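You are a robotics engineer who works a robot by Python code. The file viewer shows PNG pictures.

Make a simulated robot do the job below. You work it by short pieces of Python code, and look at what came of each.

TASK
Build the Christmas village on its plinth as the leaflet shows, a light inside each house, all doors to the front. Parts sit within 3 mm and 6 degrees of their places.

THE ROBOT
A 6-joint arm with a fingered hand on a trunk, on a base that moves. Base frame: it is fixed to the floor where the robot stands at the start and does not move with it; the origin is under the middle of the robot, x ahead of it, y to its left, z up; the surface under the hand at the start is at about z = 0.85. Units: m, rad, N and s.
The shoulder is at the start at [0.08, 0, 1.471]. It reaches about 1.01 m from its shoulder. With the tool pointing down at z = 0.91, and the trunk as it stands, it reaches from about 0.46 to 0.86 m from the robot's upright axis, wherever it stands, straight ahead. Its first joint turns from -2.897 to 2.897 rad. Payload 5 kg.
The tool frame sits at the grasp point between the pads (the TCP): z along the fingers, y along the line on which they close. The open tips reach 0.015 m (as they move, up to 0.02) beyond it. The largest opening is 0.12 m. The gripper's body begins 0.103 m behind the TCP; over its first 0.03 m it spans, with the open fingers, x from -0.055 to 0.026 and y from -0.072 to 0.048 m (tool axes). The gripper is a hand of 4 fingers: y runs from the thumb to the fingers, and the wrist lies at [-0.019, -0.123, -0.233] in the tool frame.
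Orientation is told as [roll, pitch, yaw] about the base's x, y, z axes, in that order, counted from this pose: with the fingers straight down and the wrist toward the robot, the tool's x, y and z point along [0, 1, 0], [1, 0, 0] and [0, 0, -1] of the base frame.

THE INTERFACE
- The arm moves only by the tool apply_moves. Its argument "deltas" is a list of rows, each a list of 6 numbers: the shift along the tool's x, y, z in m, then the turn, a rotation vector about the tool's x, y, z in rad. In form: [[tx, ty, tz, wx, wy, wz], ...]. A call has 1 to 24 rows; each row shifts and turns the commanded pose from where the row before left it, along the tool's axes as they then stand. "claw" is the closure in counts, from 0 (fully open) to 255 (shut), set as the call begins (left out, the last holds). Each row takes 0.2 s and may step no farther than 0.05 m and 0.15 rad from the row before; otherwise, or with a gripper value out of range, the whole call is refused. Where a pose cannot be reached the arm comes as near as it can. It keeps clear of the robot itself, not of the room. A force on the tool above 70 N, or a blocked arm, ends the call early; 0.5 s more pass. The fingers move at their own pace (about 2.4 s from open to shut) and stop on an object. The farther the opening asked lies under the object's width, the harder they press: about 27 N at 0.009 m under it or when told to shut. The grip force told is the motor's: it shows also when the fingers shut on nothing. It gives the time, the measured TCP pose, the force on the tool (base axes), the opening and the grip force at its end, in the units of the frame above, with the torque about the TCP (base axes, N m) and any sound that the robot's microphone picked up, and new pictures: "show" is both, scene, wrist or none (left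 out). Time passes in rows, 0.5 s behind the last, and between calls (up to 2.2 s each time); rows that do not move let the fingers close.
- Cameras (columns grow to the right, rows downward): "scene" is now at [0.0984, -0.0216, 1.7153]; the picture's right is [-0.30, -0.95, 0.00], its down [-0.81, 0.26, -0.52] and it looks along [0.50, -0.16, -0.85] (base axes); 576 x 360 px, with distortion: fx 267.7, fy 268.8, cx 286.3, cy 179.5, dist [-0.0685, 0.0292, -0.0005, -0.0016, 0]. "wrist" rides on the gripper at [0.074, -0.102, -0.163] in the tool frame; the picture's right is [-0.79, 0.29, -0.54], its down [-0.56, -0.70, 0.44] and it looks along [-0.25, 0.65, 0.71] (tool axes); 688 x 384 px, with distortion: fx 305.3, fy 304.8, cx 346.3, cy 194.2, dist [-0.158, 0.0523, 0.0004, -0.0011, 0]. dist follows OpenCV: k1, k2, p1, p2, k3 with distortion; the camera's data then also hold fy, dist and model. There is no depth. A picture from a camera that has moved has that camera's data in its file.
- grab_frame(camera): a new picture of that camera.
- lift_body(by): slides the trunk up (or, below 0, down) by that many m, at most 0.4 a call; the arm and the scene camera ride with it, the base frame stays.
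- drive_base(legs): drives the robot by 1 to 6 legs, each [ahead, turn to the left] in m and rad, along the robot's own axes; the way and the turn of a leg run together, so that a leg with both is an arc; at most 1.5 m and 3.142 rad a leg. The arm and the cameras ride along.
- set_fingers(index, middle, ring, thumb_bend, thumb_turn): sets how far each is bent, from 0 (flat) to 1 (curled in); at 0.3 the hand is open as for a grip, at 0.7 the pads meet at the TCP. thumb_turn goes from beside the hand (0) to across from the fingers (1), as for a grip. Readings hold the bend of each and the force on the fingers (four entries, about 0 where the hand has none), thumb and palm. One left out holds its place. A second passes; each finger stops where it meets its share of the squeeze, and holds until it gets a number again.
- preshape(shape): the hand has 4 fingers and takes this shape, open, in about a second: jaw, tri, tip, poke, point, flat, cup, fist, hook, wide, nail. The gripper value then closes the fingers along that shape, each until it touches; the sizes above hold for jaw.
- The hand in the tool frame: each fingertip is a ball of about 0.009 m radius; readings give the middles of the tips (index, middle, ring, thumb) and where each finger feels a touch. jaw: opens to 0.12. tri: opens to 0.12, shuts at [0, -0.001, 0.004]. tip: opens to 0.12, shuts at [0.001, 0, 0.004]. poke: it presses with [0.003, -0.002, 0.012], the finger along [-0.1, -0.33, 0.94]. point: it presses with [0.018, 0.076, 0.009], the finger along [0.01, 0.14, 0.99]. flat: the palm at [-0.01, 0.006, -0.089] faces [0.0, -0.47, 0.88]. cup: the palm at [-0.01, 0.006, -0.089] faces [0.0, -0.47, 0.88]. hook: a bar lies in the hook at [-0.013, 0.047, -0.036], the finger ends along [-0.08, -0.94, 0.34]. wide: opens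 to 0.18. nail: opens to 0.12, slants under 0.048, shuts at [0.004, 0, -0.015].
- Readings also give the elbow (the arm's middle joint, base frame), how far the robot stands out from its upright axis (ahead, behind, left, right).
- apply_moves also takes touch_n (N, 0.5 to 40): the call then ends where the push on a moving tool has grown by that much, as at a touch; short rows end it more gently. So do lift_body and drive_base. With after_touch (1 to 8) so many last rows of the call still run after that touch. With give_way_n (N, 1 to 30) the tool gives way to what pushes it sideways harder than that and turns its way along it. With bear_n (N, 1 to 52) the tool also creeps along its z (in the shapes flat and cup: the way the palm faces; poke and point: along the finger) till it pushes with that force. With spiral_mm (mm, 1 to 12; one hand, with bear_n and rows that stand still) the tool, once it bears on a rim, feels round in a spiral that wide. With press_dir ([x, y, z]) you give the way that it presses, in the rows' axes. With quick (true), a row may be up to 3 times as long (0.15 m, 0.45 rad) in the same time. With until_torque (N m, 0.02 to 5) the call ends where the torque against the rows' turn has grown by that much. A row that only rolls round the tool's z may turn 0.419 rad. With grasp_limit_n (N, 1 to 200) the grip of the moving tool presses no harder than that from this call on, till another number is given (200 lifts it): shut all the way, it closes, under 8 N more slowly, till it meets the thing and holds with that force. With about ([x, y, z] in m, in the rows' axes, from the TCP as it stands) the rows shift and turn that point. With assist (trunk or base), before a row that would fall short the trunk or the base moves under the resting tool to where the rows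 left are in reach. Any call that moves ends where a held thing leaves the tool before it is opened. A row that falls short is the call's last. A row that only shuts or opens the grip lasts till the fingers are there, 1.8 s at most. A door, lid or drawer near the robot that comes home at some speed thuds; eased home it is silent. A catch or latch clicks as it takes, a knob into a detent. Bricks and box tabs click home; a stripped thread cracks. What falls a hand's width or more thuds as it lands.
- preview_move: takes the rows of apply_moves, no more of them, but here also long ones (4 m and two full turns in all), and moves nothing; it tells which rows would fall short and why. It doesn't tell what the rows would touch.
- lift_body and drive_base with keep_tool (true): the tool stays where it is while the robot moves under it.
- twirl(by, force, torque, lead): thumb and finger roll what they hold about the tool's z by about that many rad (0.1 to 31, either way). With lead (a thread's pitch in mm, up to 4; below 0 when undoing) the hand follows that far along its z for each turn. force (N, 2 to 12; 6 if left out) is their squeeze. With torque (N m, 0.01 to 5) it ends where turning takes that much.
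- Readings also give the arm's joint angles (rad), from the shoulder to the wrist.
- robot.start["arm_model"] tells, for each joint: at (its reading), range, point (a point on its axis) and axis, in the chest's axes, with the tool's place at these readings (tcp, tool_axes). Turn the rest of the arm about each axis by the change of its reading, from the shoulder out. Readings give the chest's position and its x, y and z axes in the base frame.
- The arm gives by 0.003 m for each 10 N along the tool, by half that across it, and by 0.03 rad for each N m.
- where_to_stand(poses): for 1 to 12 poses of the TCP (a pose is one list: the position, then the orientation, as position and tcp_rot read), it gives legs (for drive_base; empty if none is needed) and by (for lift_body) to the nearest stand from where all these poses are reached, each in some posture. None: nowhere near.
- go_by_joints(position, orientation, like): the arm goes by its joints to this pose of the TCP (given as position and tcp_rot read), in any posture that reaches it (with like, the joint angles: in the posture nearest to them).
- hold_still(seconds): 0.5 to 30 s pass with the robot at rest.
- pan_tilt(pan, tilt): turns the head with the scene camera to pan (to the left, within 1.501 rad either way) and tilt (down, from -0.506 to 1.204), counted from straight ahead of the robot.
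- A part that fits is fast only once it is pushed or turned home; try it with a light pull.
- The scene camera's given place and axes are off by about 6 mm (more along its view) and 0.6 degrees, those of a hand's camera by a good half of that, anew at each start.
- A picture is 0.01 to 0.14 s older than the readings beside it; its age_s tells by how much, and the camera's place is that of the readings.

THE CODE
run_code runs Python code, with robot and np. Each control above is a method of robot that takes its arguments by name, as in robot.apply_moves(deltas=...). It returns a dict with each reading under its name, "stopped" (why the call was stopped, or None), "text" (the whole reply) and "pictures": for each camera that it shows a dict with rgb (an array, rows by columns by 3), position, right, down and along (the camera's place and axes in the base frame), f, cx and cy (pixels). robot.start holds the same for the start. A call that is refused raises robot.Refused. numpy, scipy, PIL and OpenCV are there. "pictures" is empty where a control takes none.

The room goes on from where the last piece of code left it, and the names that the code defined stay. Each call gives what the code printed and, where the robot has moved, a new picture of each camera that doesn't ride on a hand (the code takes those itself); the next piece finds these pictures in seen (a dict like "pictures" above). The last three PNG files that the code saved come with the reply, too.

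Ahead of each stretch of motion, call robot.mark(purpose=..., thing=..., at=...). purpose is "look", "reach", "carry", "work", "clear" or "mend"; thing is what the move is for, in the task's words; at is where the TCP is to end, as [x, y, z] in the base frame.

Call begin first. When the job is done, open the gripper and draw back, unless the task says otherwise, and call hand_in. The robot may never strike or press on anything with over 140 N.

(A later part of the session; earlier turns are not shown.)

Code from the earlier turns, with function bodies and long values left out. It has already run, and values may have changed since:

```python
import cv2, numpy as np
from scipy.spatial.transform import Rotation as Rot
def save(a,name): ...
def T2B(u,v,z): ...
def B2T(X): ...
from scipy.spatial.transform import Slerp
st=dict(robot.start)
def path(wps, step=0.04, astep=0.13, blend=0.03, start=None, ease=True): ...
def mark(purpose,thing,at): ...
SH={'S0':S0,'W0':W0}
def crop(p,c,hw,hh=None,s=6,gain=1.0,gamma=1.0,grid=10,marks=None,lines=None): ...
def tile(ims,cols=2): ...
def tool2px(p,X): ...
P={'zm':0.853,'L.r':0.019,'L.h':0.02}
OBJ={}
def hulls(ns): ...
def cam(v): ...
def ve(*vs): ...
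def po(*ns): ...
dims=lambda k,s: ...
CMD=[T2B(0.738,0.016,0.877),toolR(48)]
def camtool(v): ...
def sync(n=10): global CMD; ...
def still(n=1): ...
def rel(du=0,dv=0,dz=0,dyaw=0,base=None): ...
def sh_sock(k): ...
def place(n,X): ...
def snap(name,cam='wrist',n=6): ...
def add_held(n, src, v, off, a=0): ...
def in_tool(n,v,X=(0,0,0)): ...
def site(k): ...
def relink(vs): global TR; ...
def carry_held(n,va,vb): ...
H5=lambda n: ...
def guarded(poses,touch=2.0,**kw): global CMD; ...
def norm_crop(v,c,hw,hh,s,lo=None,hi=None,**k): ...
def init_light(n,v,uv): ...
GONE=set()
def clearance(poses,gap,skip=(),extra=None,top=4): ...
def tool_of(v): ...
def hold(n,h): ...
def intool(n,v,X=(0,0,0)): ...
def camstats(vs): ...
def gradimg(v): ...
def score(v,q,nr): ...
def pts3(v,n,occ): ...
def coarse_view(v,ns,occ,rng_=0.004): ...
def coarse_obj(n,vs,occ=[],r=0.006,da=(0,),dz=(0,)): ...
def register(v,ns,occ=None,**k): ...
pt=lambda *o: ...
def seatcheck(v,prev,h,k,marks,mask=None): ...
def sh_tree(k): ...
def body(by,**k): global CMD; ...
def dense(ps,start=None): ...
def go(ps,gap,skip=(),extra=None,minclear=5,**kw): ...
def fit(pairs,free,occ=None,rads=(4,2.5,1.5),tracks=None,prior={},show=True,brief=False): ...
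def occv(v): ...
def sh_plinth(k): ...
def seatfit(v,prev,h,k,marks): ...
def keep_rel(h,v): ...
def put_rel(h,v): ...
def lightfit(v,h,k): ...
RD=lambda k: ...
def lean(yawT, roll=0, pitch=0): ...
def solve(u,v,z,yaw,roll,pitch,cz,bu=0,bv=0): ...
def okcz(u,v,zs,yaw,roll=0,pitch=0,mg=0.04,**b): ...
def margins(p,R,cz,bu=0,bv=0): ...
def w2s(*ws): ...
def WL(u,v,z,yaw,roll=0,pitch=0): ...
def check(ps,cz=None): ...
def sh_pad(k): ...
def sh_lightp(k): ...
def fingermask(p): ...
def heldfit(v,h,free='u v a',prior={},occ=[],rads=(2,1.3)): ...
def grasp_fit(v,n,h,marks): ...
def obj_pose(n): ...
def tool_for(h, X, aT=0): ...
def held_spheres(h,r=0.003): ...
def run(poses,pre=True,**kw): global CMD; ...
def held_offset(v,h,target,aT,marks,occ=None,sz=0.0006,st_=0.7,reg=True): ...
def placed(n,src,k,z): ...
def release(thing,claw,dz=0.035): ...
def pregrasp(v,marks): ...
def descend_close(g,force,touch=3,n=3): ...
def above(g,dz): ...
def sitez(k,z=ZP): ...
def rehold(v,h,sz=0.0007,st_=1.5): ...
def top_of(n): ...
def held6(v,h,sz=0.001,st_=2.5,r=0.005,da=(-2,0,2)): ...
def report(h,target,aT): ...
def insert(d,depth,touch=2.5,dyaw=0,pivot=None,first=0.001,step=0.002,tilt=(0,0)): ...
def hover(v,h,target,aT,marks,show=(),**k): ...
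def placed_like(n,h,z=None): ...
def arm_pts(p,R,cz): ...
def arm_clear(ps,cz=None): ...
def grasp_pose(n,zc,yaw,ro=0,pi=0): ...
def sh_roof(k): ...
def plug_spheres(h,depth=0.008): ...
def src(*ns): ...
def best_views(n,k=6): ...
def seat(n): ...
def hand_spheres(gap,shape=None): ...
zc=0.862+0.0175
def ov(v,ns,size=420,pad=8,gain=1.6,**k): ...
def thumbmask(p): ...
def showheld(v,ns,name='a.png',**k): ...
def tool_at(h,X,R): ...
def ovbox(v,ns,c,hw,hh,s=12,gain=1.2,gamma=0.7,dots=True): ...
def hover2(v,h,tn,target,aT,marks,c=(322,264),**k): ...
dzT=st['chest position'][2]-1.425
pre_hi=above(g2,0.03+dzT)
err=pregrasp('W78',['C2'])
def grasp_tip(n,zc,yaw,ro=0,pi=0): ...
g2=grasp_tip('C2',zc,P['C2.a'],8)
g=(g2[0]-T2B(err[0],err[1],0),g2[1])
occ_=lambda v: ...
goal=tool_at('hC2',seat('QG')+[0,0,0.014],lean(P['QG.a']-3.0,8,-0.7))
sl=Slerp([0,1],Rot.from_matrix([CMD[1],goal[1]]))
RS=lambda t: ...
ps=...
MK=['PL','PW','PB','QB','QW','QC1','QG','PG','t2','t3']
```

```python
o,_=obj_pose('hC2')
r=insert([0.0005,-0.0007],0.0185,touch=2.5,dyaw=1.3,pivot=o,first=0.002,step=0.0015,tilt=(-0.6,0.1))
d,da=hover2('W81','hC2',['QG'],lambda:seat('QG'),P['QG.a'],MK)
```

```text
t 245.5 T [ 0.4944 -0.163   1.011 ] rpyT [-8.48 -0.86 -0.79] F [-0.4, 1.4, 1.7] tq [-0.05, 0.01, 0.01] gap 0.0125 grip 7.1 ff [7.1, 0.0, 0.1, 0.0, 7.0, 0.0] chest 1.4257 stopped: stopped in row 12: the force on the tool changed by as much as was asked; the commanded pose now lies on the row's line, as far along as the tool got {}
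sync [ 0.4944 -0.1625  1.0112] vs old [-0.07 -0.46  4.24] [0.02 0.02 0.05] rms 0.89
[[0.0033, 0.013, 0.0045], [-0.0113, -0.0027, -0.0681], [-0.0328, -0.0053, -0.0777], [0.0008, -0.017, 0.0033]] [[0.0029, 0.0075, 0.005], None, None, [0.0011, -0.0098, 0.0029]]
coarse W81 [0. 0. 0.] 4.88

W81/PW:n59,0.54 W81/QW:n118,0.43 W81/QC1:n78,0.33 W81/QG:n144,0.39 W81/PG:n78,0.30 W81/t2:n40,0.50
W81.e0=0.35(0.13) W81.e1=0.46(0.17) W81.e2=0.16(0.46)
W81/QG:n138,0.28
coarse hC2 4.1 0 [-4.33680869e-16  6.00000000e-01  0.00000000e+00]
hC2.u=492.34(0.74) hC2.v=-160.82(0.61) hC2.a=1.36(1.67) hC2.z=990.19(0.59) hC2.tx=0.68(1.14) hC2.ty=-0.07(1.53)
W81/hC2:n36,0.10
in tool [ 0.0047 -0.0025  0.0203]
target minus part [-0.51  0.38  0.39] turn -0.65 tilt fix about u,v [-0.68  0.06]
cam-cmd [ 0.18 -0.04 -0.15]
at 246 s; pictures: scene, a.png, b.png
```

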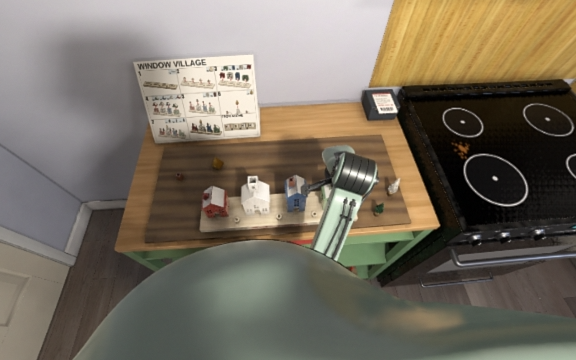

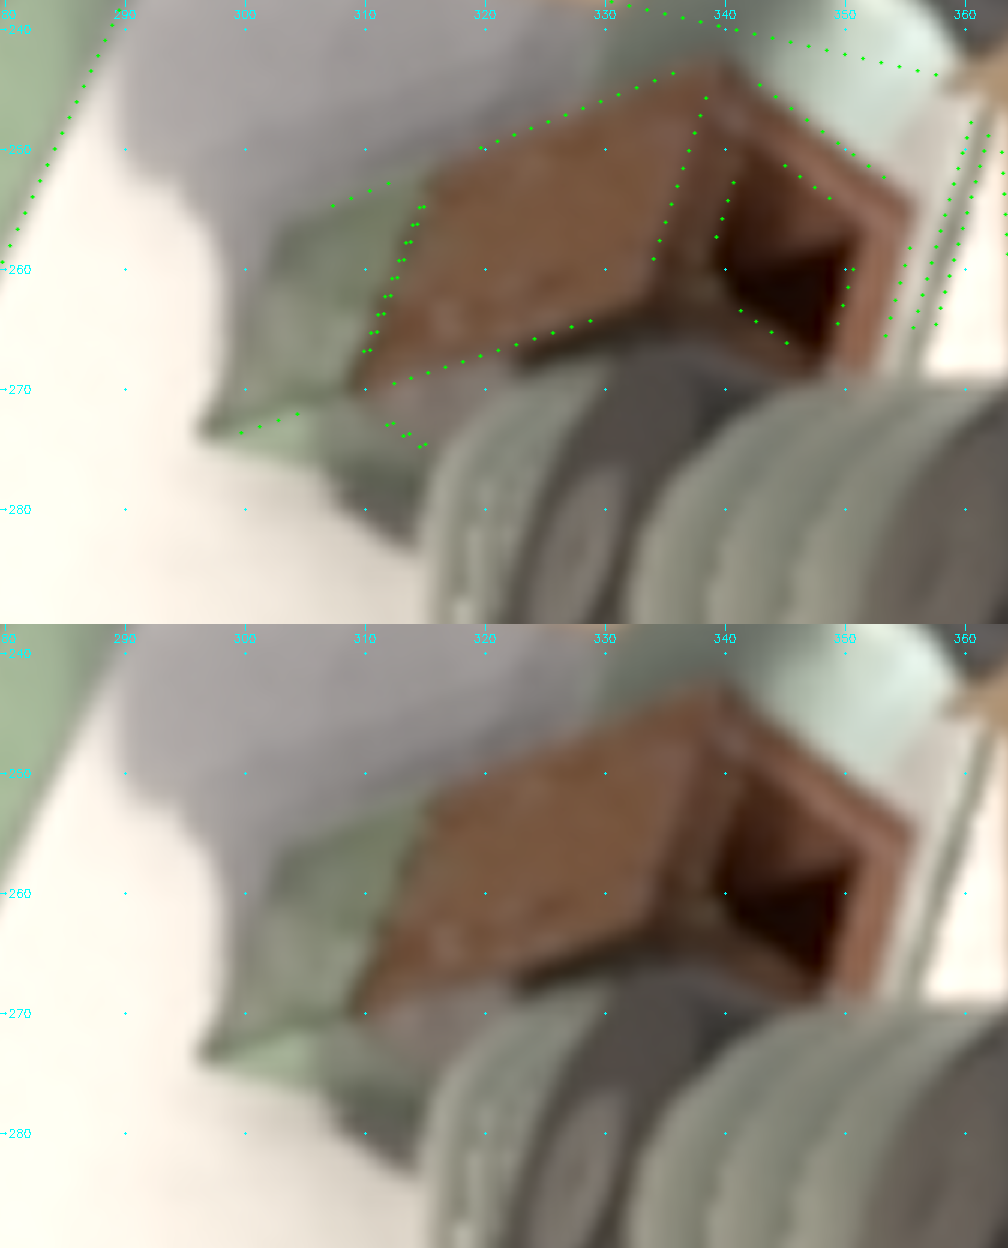

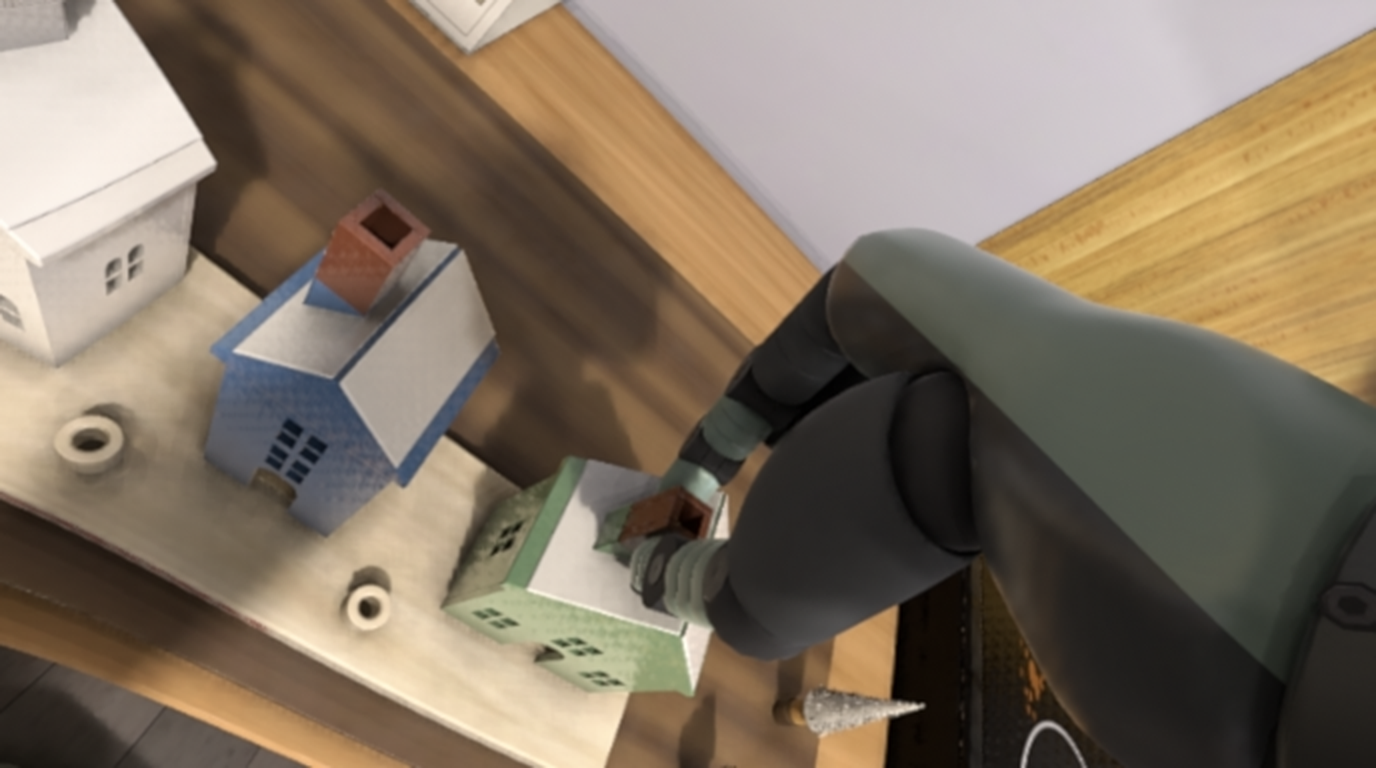

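```python
placed_like('QC2','hC2',z=0.9903);P['QC2.u'],P['QC2.v'],_=B2T(seat('QG'))
g3=grasp_tip('C3',zc,P['C3.a'],8);pre=above(g3,0.03)
s0=rel(dz=0.10)
wps=[(T2B(0.58,0.05,1.10),lean(-6,8,0)),(T2B(0.635,0.31,0.99),g3[1]),pre]
ps=path(wps,start=s0,step=0.045)
print(len(ps),check(ps,1.525),check([s0],1.525),check([g3],1.525),arm_clear(ps,1.525),clearance(dense([s0]+ps),0.036))
assert clearance(ps,0.036)[0][1]>8
mark('clear','chimney',s0[0])
run(still(1),claw=182)
body(0.10)
snap('W82')
mark('reach','chimney',g3[0])
ps=path(wps,step=0.045);go(ps,0.036)
err=pregrasp('W83',['C3','SP']);save(ov('W83',['C3'],size=600,pad=25,gain=1.3),'b.png')
```

```text
15 (0.257, 0.0606) (0.262, 0.3687) (0.82, 0.0436) [('QBF', 79), ('QW', 97)] [('QC2', 7), ('QG', 9), ('C3', 10), ('QBF', 34)]
t 247.2 T [ 0.4944 -0.1632  1.0106] rpyT [-8.48 -0.86 -0.79] F [0.1, -0.2, 1.4] tq [-0.02, 0.0, -0.04] gap 0.0335 grip 0.0 ff [0.1, 0.0, 0.1, 0.0, 0.0, 0.1] chest 1.4257 stopped: None {}
t 249.0 T [ 0.495  -0.1634  1.1094] rpyT [-8.42 -0.74 -0.85] F [-0.7, 0.0, -0.2] tq [0.03, 0.0, 0.0] gap 0.0335 grip 0.1 ff [0.0, 0.0, 0.0, 0.1, 0.0, 0.1] chest 1.5246 stopped: None {}
sync [ 0.4942 -0.1627  1.1114] vs old [-0.18 -0.16  1.27] [ 0.02 -0.03 -0.08] rms 0.87
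rows 15 clear [('C3', 10), ('QBF', 34), ('QR', 47), ('QW', 49)] ik (0.256, 0.0608)
t 252.5 T [0.6393 0.3446 0.912 ] rpyT [ -7.91   0.11 -12.37] F [0.0, -0.2, 0.4] tq [-0.04, 0.02, 0.0] gap 0.0335 grip 0.0 ff [0.1, 0.0, 0.0, 0.1, 0.1, 0.0] chest 1.5246 stopped: None {}
coarse W83 [-0.5  0.5  1. ] 2.79
W83.e0=-0.31(0.34) W83.e1=0.25(0.37) W83.e2=-0.08(0.59) W83.e3=-0.36(1.33) W83.e4=-0.43(1.34) W83.e5=0.07(1.49)
W83/C3:n35,0.22
tool error [-0.19  1.17 -0.87] [ 0.02  0.08 -0.16]
at 252 s; pictures: scene, a.png, b.png
```

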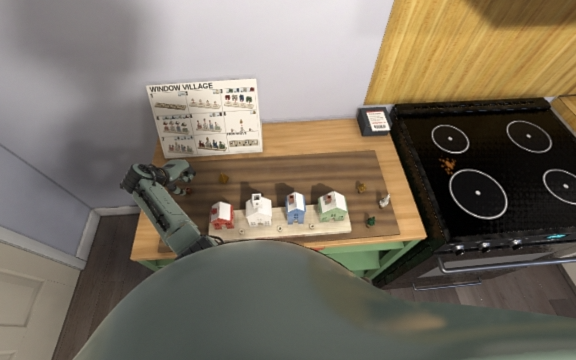

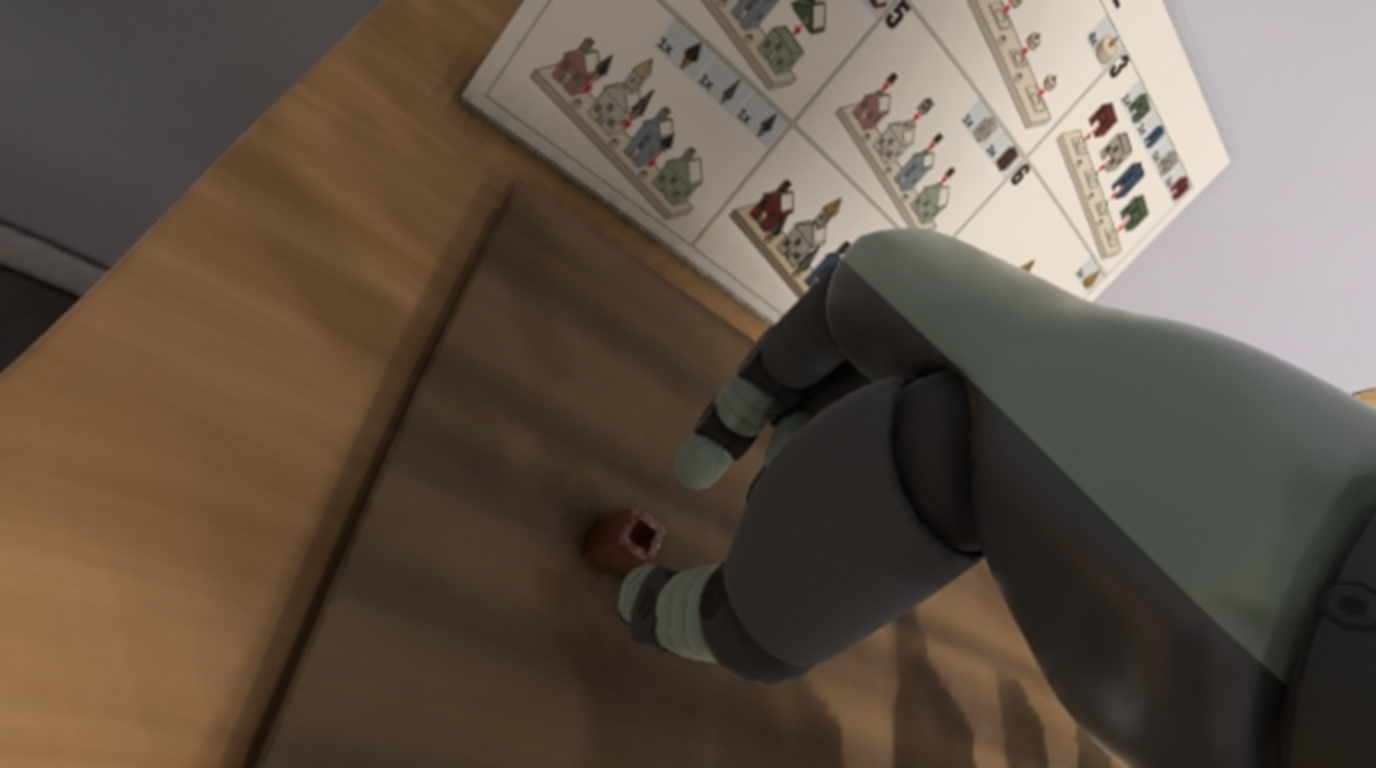

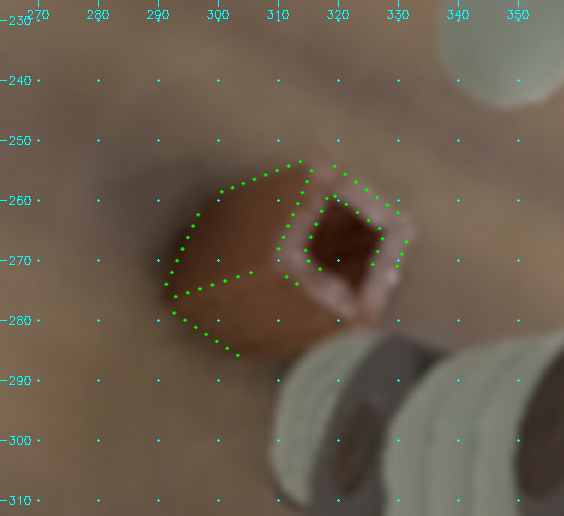

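```python
g=(g3[0]-T2B(err[0]*0.7,err[1]*0.7,0),g3[1])
descend_close(g,7)
snap('W84');hold('C3','hC3');cam('W84');held6('W84','hC3',sz=0.0005,r=0.003,st_=1.5,da=(0,));keep_rel('hC3','W84');showheld('W84',['hC3'],gain=1.6,size=600)
register('W82',['PL','PW','PB','QB','QW','QC1','QG','t2','t3','QC2'])
save(tile([ov('W82',['QG','QC2'],size=500,gain=1),ov('W82',['QB','QC1'],size=500,gain=1)]),'b.png')
```

```text
t 254.2 T [0.6388 0.3444 0.8824] rpyT [ -7.85   0.11 -12.37] F [0.4, 0.4, 0.1] tq [0.03, -0.01, 0.0] gap 0.0335 grip 0.0 ff [0.0, 0.1, 0.1, 0.0, 0.0, 0.0] chest 1.5246 stopped: None {}
[[0.0013, 0.0267, 0.0052], [-0.0122, -0.0048, -0.0553], [-0.0331, -0.0085, -0.0653], [0.0007, -0.0267, 0.0032]] None
t 256.3 T [0.6385 0.3442 0.8825] rpyT [ -7.85   0.11 -12.37] F [0.0, -0.2, -0.2] tq [-0.02, -0.01, -0.04] gap 0.0105 grip 7.2 ff [7.1, 0.0, 0.1, 0.0, 7.0, 0.0] chest 1.5246 stopped: None {}
[[0.0035, 0.013, 0.0049], [-0.0107, -0.0041, -0.0665], [-0.0333, -0.0063, -0.075], [0.0002, -0.0174, 0.0033]] [[0.0019, 0.0062, 0.0048], None, None, [0.0001, -0.0103, 0.0028]]
coarse hC3 2.42 0 [-0.9 -0.3  0. ]
hC3.u=637.01(0.62) hC3.v=344.04(0.68) hC3.a=-9.78(3.56) hC3.z=862.04(0.50) hC3.tx=0.09(1.28) hC3.ty=0.04(1.39)
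W84/hC3:n31,0.15
in tool [ 0.004  -0.0025  0.0214]
coarse W82 [-1.5  0.5  0. ] 5.29
W82.e0=-0.32(0.23) W82.e1=0.64(0.26) W82.e2=0.10(0.23) W82.e3=0.21(0.72) W82.e4=-2.81(0.79) W82.e5=0.47(0.64)
W82/PL:n191,0.16 W82/PW:n54,0.47 W82/PB:n27,0.26 W82/QB:n165,0.17 W82/QW:n105,0.36 W82/QC1:n29,0.43 W82/QG:n166,0.38 W82/t2:n40,0.23 W82/t3:n40,0.14 W82/QC2:n36,0.63
at 256 s; pictures: scene, a.png, b.png
```

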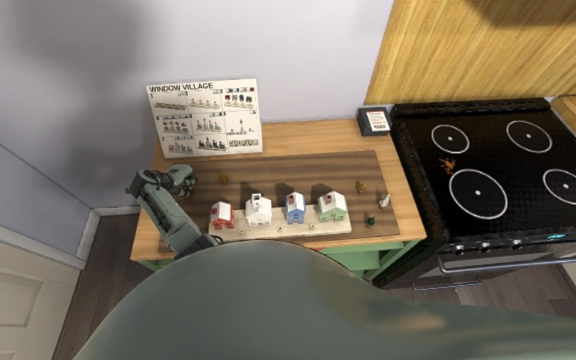

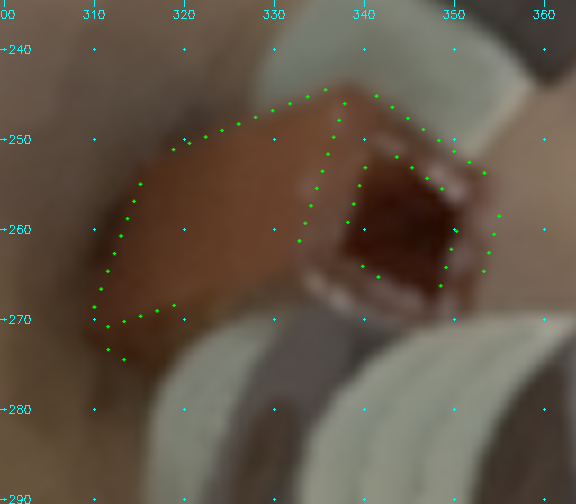

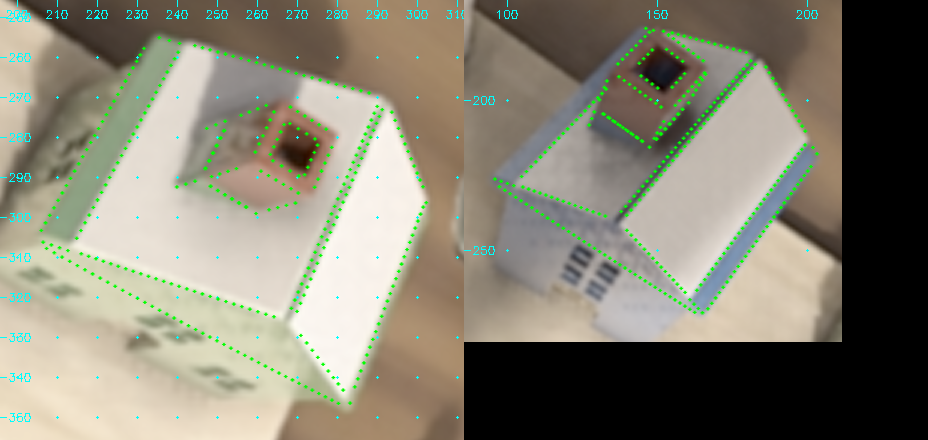

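```python
P['QR.tx']=P['QR.ty']=0.
fit([(v,'QR') for v in ['W57','W60','W61','W68','W69','W70','W71','W72']],po('QR')+['QR.z','RR.sv','RR.sh'],rads=(2,1.3,1.0))
goal=tool_at('hC3',seat('QR')+[0,0,0.014],lean(P['QR.a']-2.0,8.5,-0.5))
sl=Slerp([0,1],Rot.from_matrix([CMD[1],goal[1]]));RS=lambda t:sl([t]).as_matrix()[0]
ps=path([rel(du=-0.003,dz=0.045),(T2B(0.53,0.245,1.033),RS(0.85)),above(goal,0.018),goal],step=0.042,astep=0.14,blend=0.025)
print(arm_clear(ps),clearance(dense(ps[:-1]),0.016,extra=held_spheres('hC3')))
mark('carry','chimney',goal[0]-[0,0,0.014])
go(ps,0.016,extra=held_spheres('hC3'),minclear=3)
MK=['PL','PR','QR','PW','QW','QBF','t1','SP']
d,da=hover2('W85','hC3',['QR'],lambda:seat('QR'),P['QR.a'],MK)
```

```text
QR.u=494.08(0.08) QR.v=194.53(0.05) QR.a=-0.23(0.08) QR.z=944.78(0.19) RR.sv=16.25(0.09) RR.sh=31.31(0.21)
W57/QR:n138,0.27 W60/QR:n256,0.21 W61/QR:n261,0.23 W68/QR:n203,0.21 W69/QR:n212,0.18 W70/QR:n210,0.18 W71/QR:n195,0.22 W72/QR:n198,0.18
[('QBF', 79), ('QW', 94)] [('QR', 19), ('PR', 40), ('PL', 57), ('SP', 61)]
rows 8 clear [('QR', 6), ('PR', 39), ('PL', 57), ('SP', 61)] ik (0.377, 0.0581)
t 258.4 T [0.496  0.2104 1.01  ] rpyT [-8.71 -0.4  -2.  ] F [-0.3, -0.4, -0.1] tq [0.0, 0.0, -0.01] gap 0.0098 grip 7.3 ff [6.7, 0.1, 0.1, 0.0, 6.7, 0.0] chest 1.5245 stopped: None {}
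coarse W85 [-1.5  0.5  1. ] 4.35

W85/PR:n84,0.48 W85/QR:n122,0.41 W85/QW:n82,0.40
W85.e0=-0.20(0.18) W85.e1=0.51(0.20) W85.e2=0.28(0.55)
W85/QR:n120,0.28
coarse hC3 3.54 0 [-0.3   0.45  0.  ]
hC3.u=494.07(0.66) hC3.v=211.12(0.54) hC3.a=1.08(2.33) hC3.z=988.73(0.59) hC3.tx=0.05(1.14) hC3.ty=0.07(1.52)
W85/hC3:n32,0.10
in tool [ 0.0047 -0.0031  0.0213]
target minus part [  0.07  -0.34 -12.64] turn -1.31 tilt fix about u,v [-0.05 -0.07]
cam-cmd [ 0.51 -0.45 -1.4 ]
at 258 s; pictures: scene, a.png, b.png
```

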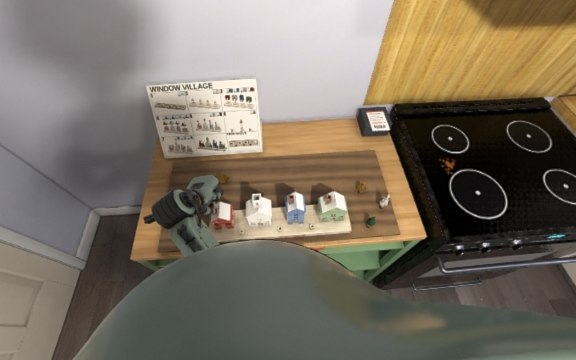

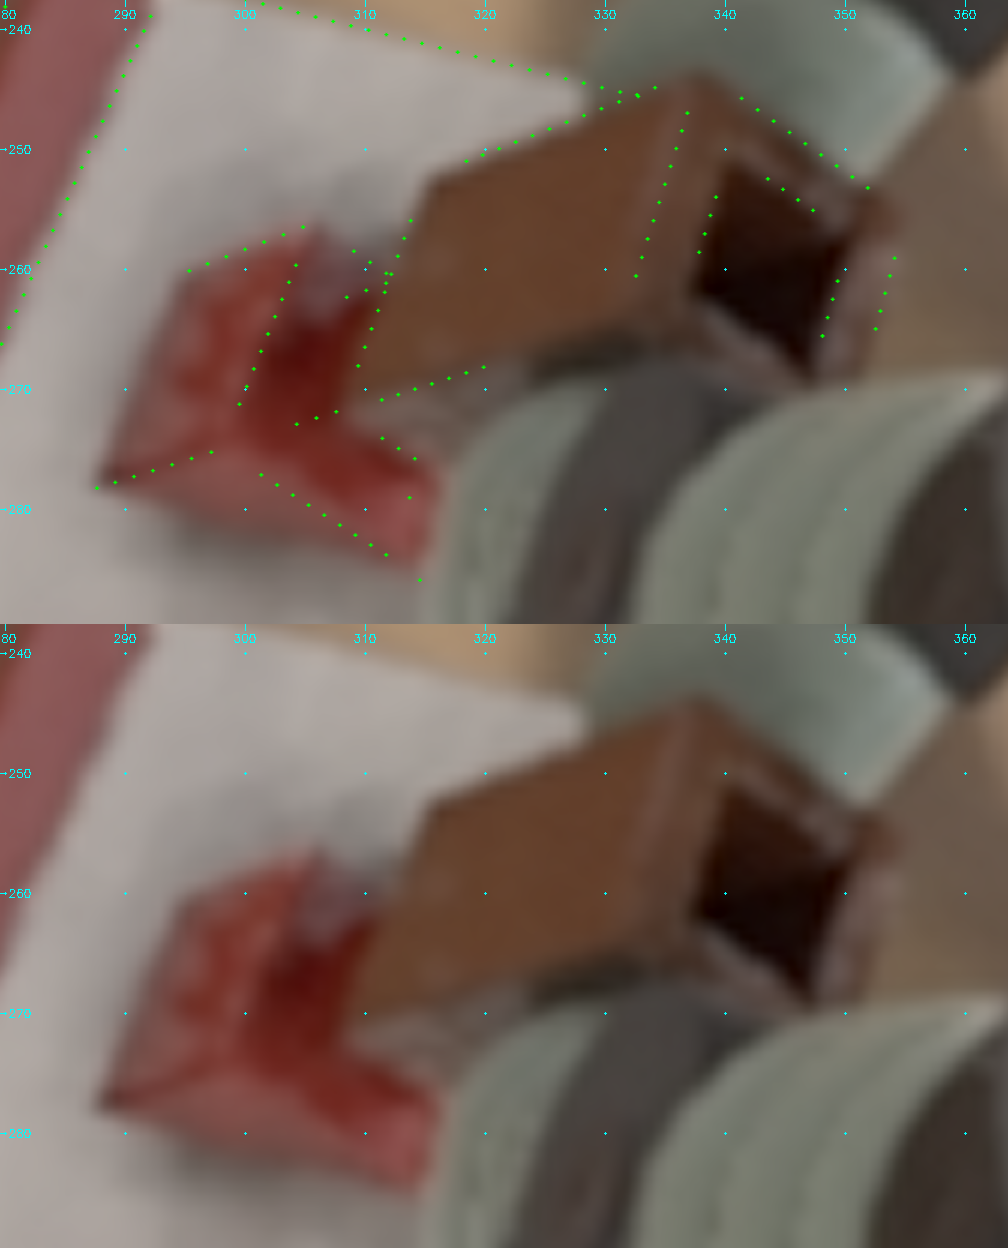

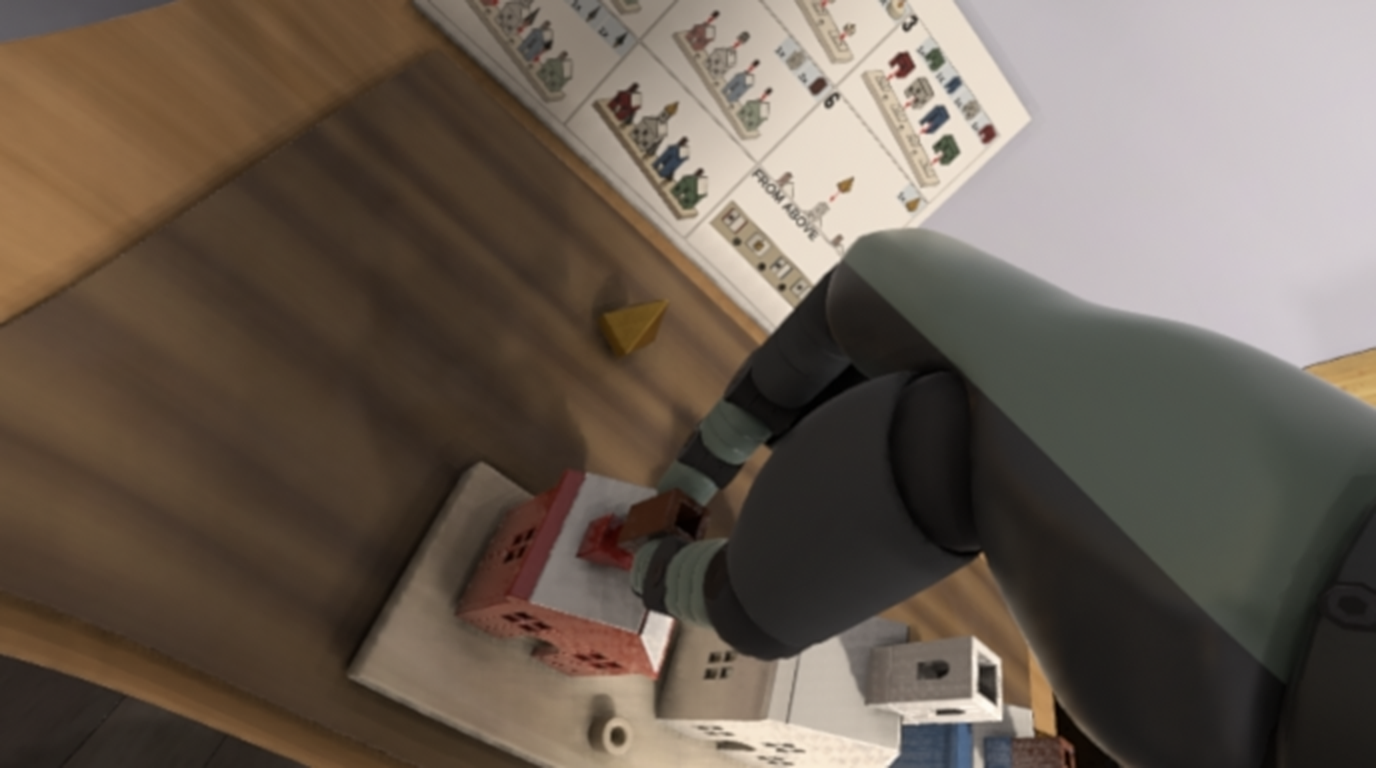

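```python
o,_=obj_pose('hC3')
r=insert([0.0002,-0.0004],0.016,touch=2.5,dyaw=-0.6,pivot=o,first=0.001,step=0.0015)
d,da=hover2('W86','hC3',['QR'],lambda:seat('QR'),P['QR.a'],MK)
```

```text
t 261.3 T [0.4967 0.2106 0.996 ] rpyT [-8.54 -0.4  -2.57] F [0.5, 0.4, 1.5] tq [-0.02, 0.01, -0.01] gap 0.0101 grip 6.7 ff [7.2, 0.0, 0.1, 0.0, 7.1, 0.0] chest 1.5247 stopped: None {}
[[0.002, 0.0137, 0.0051], [-0.0113, -0.0031, -0.0693], [-0.0329, -0.0045, -0.0781], [0.0008, -0.0173, 0.0031]] [[0.002, 0.0063, 0.0052], None, None, [0.0015, -0.0099, 0.0027]]
coarse W86 [-0.5  1.   1. ] 4.26

W86/PR:n84,0.53 W86/QR:n121,0.69 W86/PW:n54,0.36 W86/QW:n87,0.41 W86/QBF:n76,0.31
W86.e0=0.73(0.16) W86.e1=0.31(0.20) W86.e2=0.91(0.54)
W86/QR:n116,0.30
coarse hC3 3.43 0 [-4.33680869e-16  6.00000000e-01  0.00000000e+00]
hC3.u=495.26(0.74) hC3.v=209.69(0.66) hC3.a=-2.69(2.34) hC3.z=975.11(0.59) hC3.tx=-0.16(1.33) hC3.ty=-0.30(1.63)
W86/hC3:n36,0.14
in tool [ 0.0046 -0.0025  0.0214]
target minus part [-1.11  1.08  0.98] turn 2.46 tilt fix about u,v [0.17 0.29]
cam-cmd [ 0.94 -1.28  1.04]
at 261 s; pictures: scene, a.png, b.png
```

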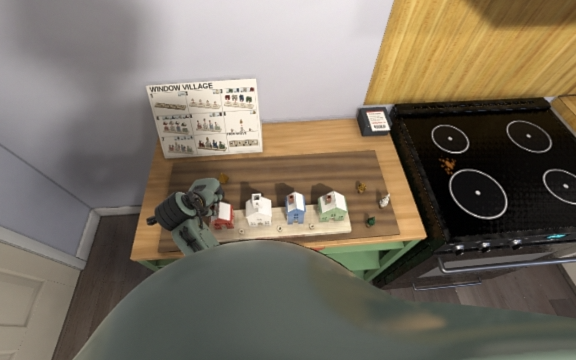

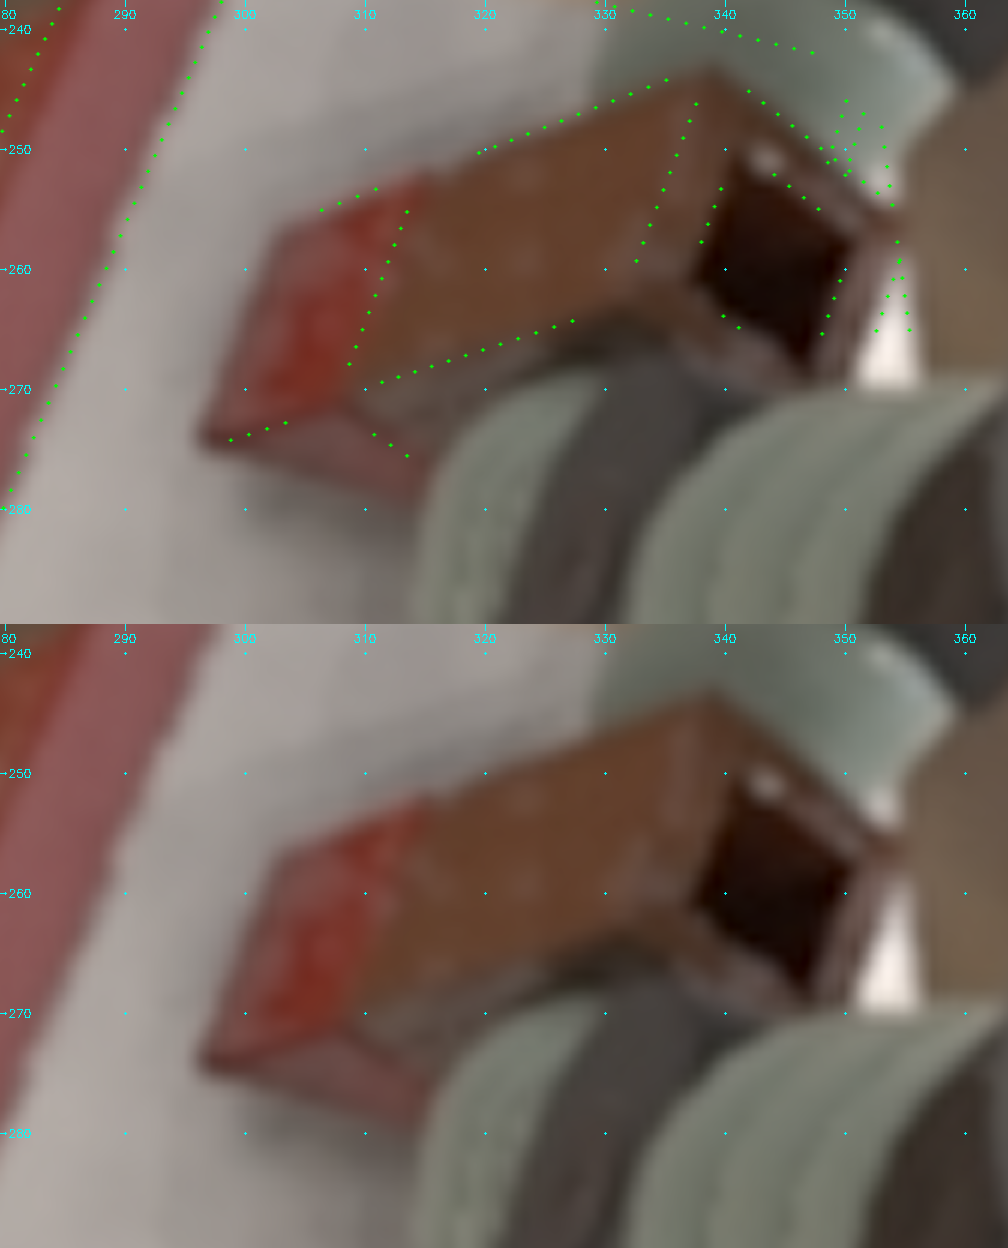

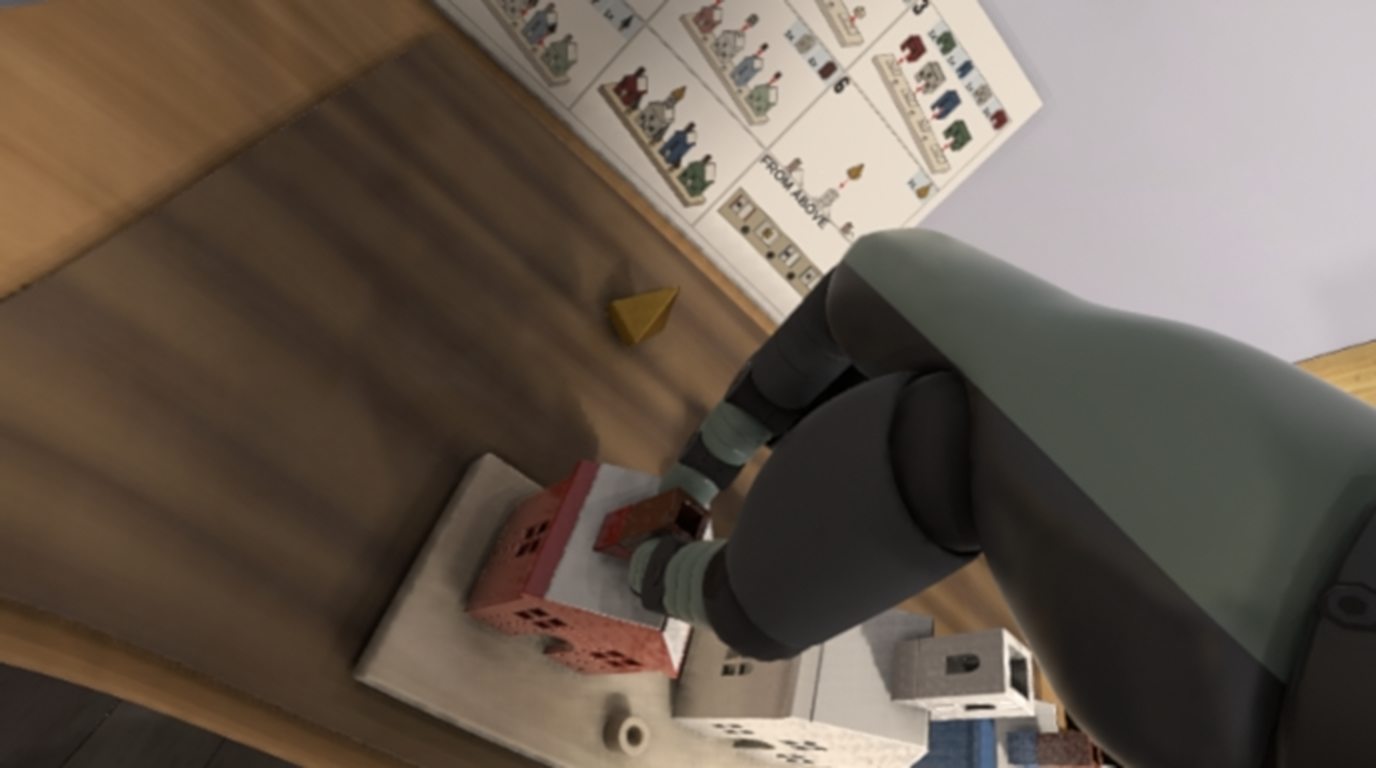

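```python
placed_like('QC3','hC3',z=0.9757);P['QC3.u'],P['QC3.v'],_=B2T(seat('QR'));P['QC3.a']=P['QR.a']
fit([(v,'QBF') for v in ['W71','W72','W75','W76','W85','W86']],po('QBF')+['QBF.z'],rads=(2,1.3,1.0))
tb=B2T(top_of('QBF'));print(tb)
for ro in (0,-6,-10,-15):
    g=grasp_tip('SP',0.8742,P['SP.a'],ro);S=hand_spheres(0.03);X=g[0]+S[:,:3]@g[1].T;E=hulls(['SP'])[0];dd=(X@E[:,:3].T+E[:,3]).max(1)-S[:,3]
    print(ro,okcz(P['SP.u'],P['SP.v'],[0.878,0.92],P['SP.a'],ro),okcz(tb[0],tb[1],[tb[2]+0.01,tb[2]+0.07],0,ro),'curled',np.round(dd[30:60].min()*1000,1),'low',np.round((X[:,2]-S[:,3])[30:].min(),4))
save(tile([ov(v,['SP'],size=420,gain=1.3) for v in ['W48','W37','W59','W85','W76','W2']],3),'a.png')
```

```text
QBF.u=494.90(0.08) QBF.v=66.42(0.05) QBF.a=89.66(0.24) QBF.z=1006.21(0.11)
W71/QBF:n65,0.18 W72/QBF:n82,0.26 W75/QBF:n124,0.30 W76/QBF:n147,0.44 W85/QBF:n82,0.32 W86/QBF:n75,0.27
[0.49490393 0.06641537 1.04320516]
0 (1.21, 1.56) (1.48, 1.56) curled -2.4 low 0.8982
-6 (1.2, 1.56) (1.47, 1.56) curled 0.5 low 0.8966
-10 (1.18, 1.56) (1.47, 1.56) curled 2.3 low 0.8942
-15 (1.17, 1.56) (1.46, 1.56) curled 4.4 low 0.8903
at 261 s; pictures: a.png
```

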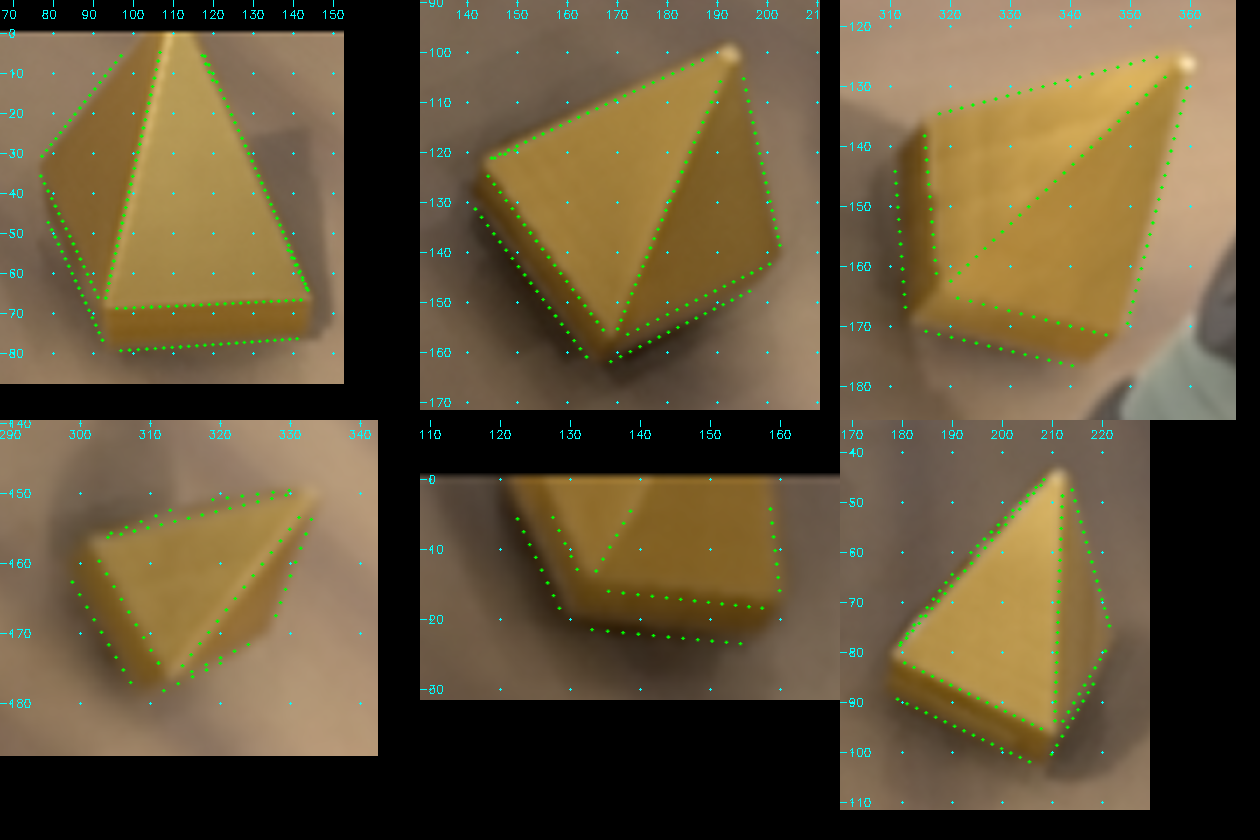

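```python
ims=[]
for v in ['W72','W78','W79']:
    p=SH[v];c=(385,225);hw,hh,s=55,45,5
    im=crop(cam(v),np.array(c),hw,hh,s=s,gamma=0.6,gain=1.2,grid=10);o=np.array([c[0]-hw,c[1]-hh])
    for z in (-0.01,-0.02,-0.03,-0.04,-0.05):
        pts=np.array([tool2px(p,np.array([-0.012,y,z])) for y in np.arange(-0.02,0.061,0.01)]).reshape(-1,2)
        q=((pts-o+0.5)*s).astype(int);cv2.polylines(im,[q],False,(255,255,0),1)
        for k,x in enumerate(q): cv2.circle(im,tuple(int(t) for t in x),3 if k==2 else 2,(255,0,0) if k==2 else (255,255,0),-1)
        cv2.putText(im,str(int(z*1000)),tuple(int(t) for t in q[-1]),0,0.4,(255,255,0))
    ims.append(im);print(v,p['st']['fingertips'],p['st']['bend'])
save(tile(ims,3),'a.png')
```

```text
W72 [[0.0019, 0.0679, 0.0041], [-0.0117, -0.0037, -0.0499], [-0.0331, -0.0078, -0.0655], [0.0002, -0.069, 0.0015]] [0.31, 0.9, 0.95, 0.34, 0.98]
W78 [[0.0003, 0.0265, 0.0054], [-0.0105, -0.0042, -0.056], [-0.0332, -0.0073, -0.0664], [0.0001, -0.0269, 0.0032]] [0.57, 0.93, 0.95, 0.58, 1.0]
W79 [[0.0033, 0.013, 0.0045], [-0.011, -0.0034, -0.0665], [-0.0326, -0.0074, -0.0754], [0.0006, -0.0162, 0.0022]] [0.66, 0.99, 1.0, 0.65, 1.0]
at 261 s; pictures: a.png
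```

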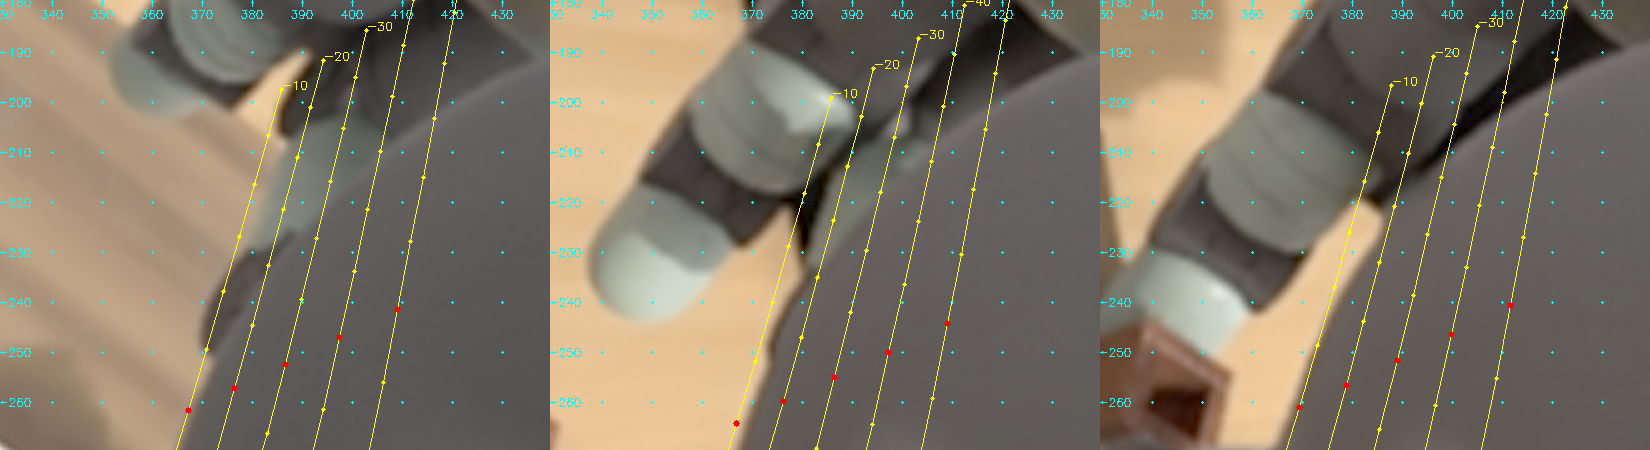

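```python
gS=grasp_tip('SP',0.8742,P['SP.a'],-12);pre=above(gS,0.035)
s0=rel(dz=0.035)
sl=Slerp([0,1],Rot.from_matrix([CMD[1],gS[1]]));RS=lambda t:sl([t]).as_matrix()[0]
wps=[(T2B(0.58,0.21,1.03),RS(0.45)),(gS[0]+T2B(-0.008,0,0.095),gS[1]),pre]
ps=path(wps,start=s0,step=0.04,blend=0.025)
print(len(ps),check(ps),arm_clear(ps),clearance(ps,0.046),clearance(path([gS],start=pre,step=0.005),0.046))
assert clearance(ps,0.046)[0][1]>=5
release('chimney',158,dz=0.035)
snap('W87')
mark('reach','spire',gS[0])
go(path(wps,step=0.04,blend=0.025),0.046)
err=pregrasp('W88',['SP']);save(ov('W88',['SP'],size=600,pad=25,gain=1.3),'b.png')
```

```text
8 (0.392, 0.1163) [('QBF', 32), ('QW', 59)] [('QC3', 13), ('SP', 15), ('QR', 29), ('PR', 53)] [('SP', 3), ('QR', 37), ('QC3', 40), ('PW', 50)]
t 263.5 T [0.4965 0.2085 1.0308] rpyT [-8.54 -0.34 -2.34] F [-0.1, 0.2, 0.3] tq [0.01, 0.01, -0.02] gap 0.0475 grip 0.0 ff [0.0, 0.0, 0.0, 0.1, 0.0, 0.0] chest 1.5247 stopped: None {}
rows 8 clear [('QC3', 12), ('SP', 15), ('QR', 27), ('PR', 51)] ik (0.392, 0.1163)
t 265.6 T [0.6806 0.206  0.9132] rpyT [ 12.09   0.17 -28.01] F [0.3, 0.0, -0.5] tq [0.01, 0.02, -0.02] gap 0.0475 grip 0.0 ff [0.0, 0.0, 0.1, 0.0, 0.1, 0.0] chest 1.5247 stopped: None {}
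coarse W88 [ 1.5 -0.5 -1. ] 3.18
W88.e0=1.10(0.33) W88.e1=-0.06(0.34) W88.e2=-0.01(0.57) W88.e3=0.06(1.33) W88.e4=1.42(1.34) W88.e5=-0.41(1.48)
W88/SP:n59,0.26
tool error [ 0.37 -2.27 -0.03] [ 0.19 -0.02  0.08]
at 266 s; pictures: scene, a.png, b.png
```

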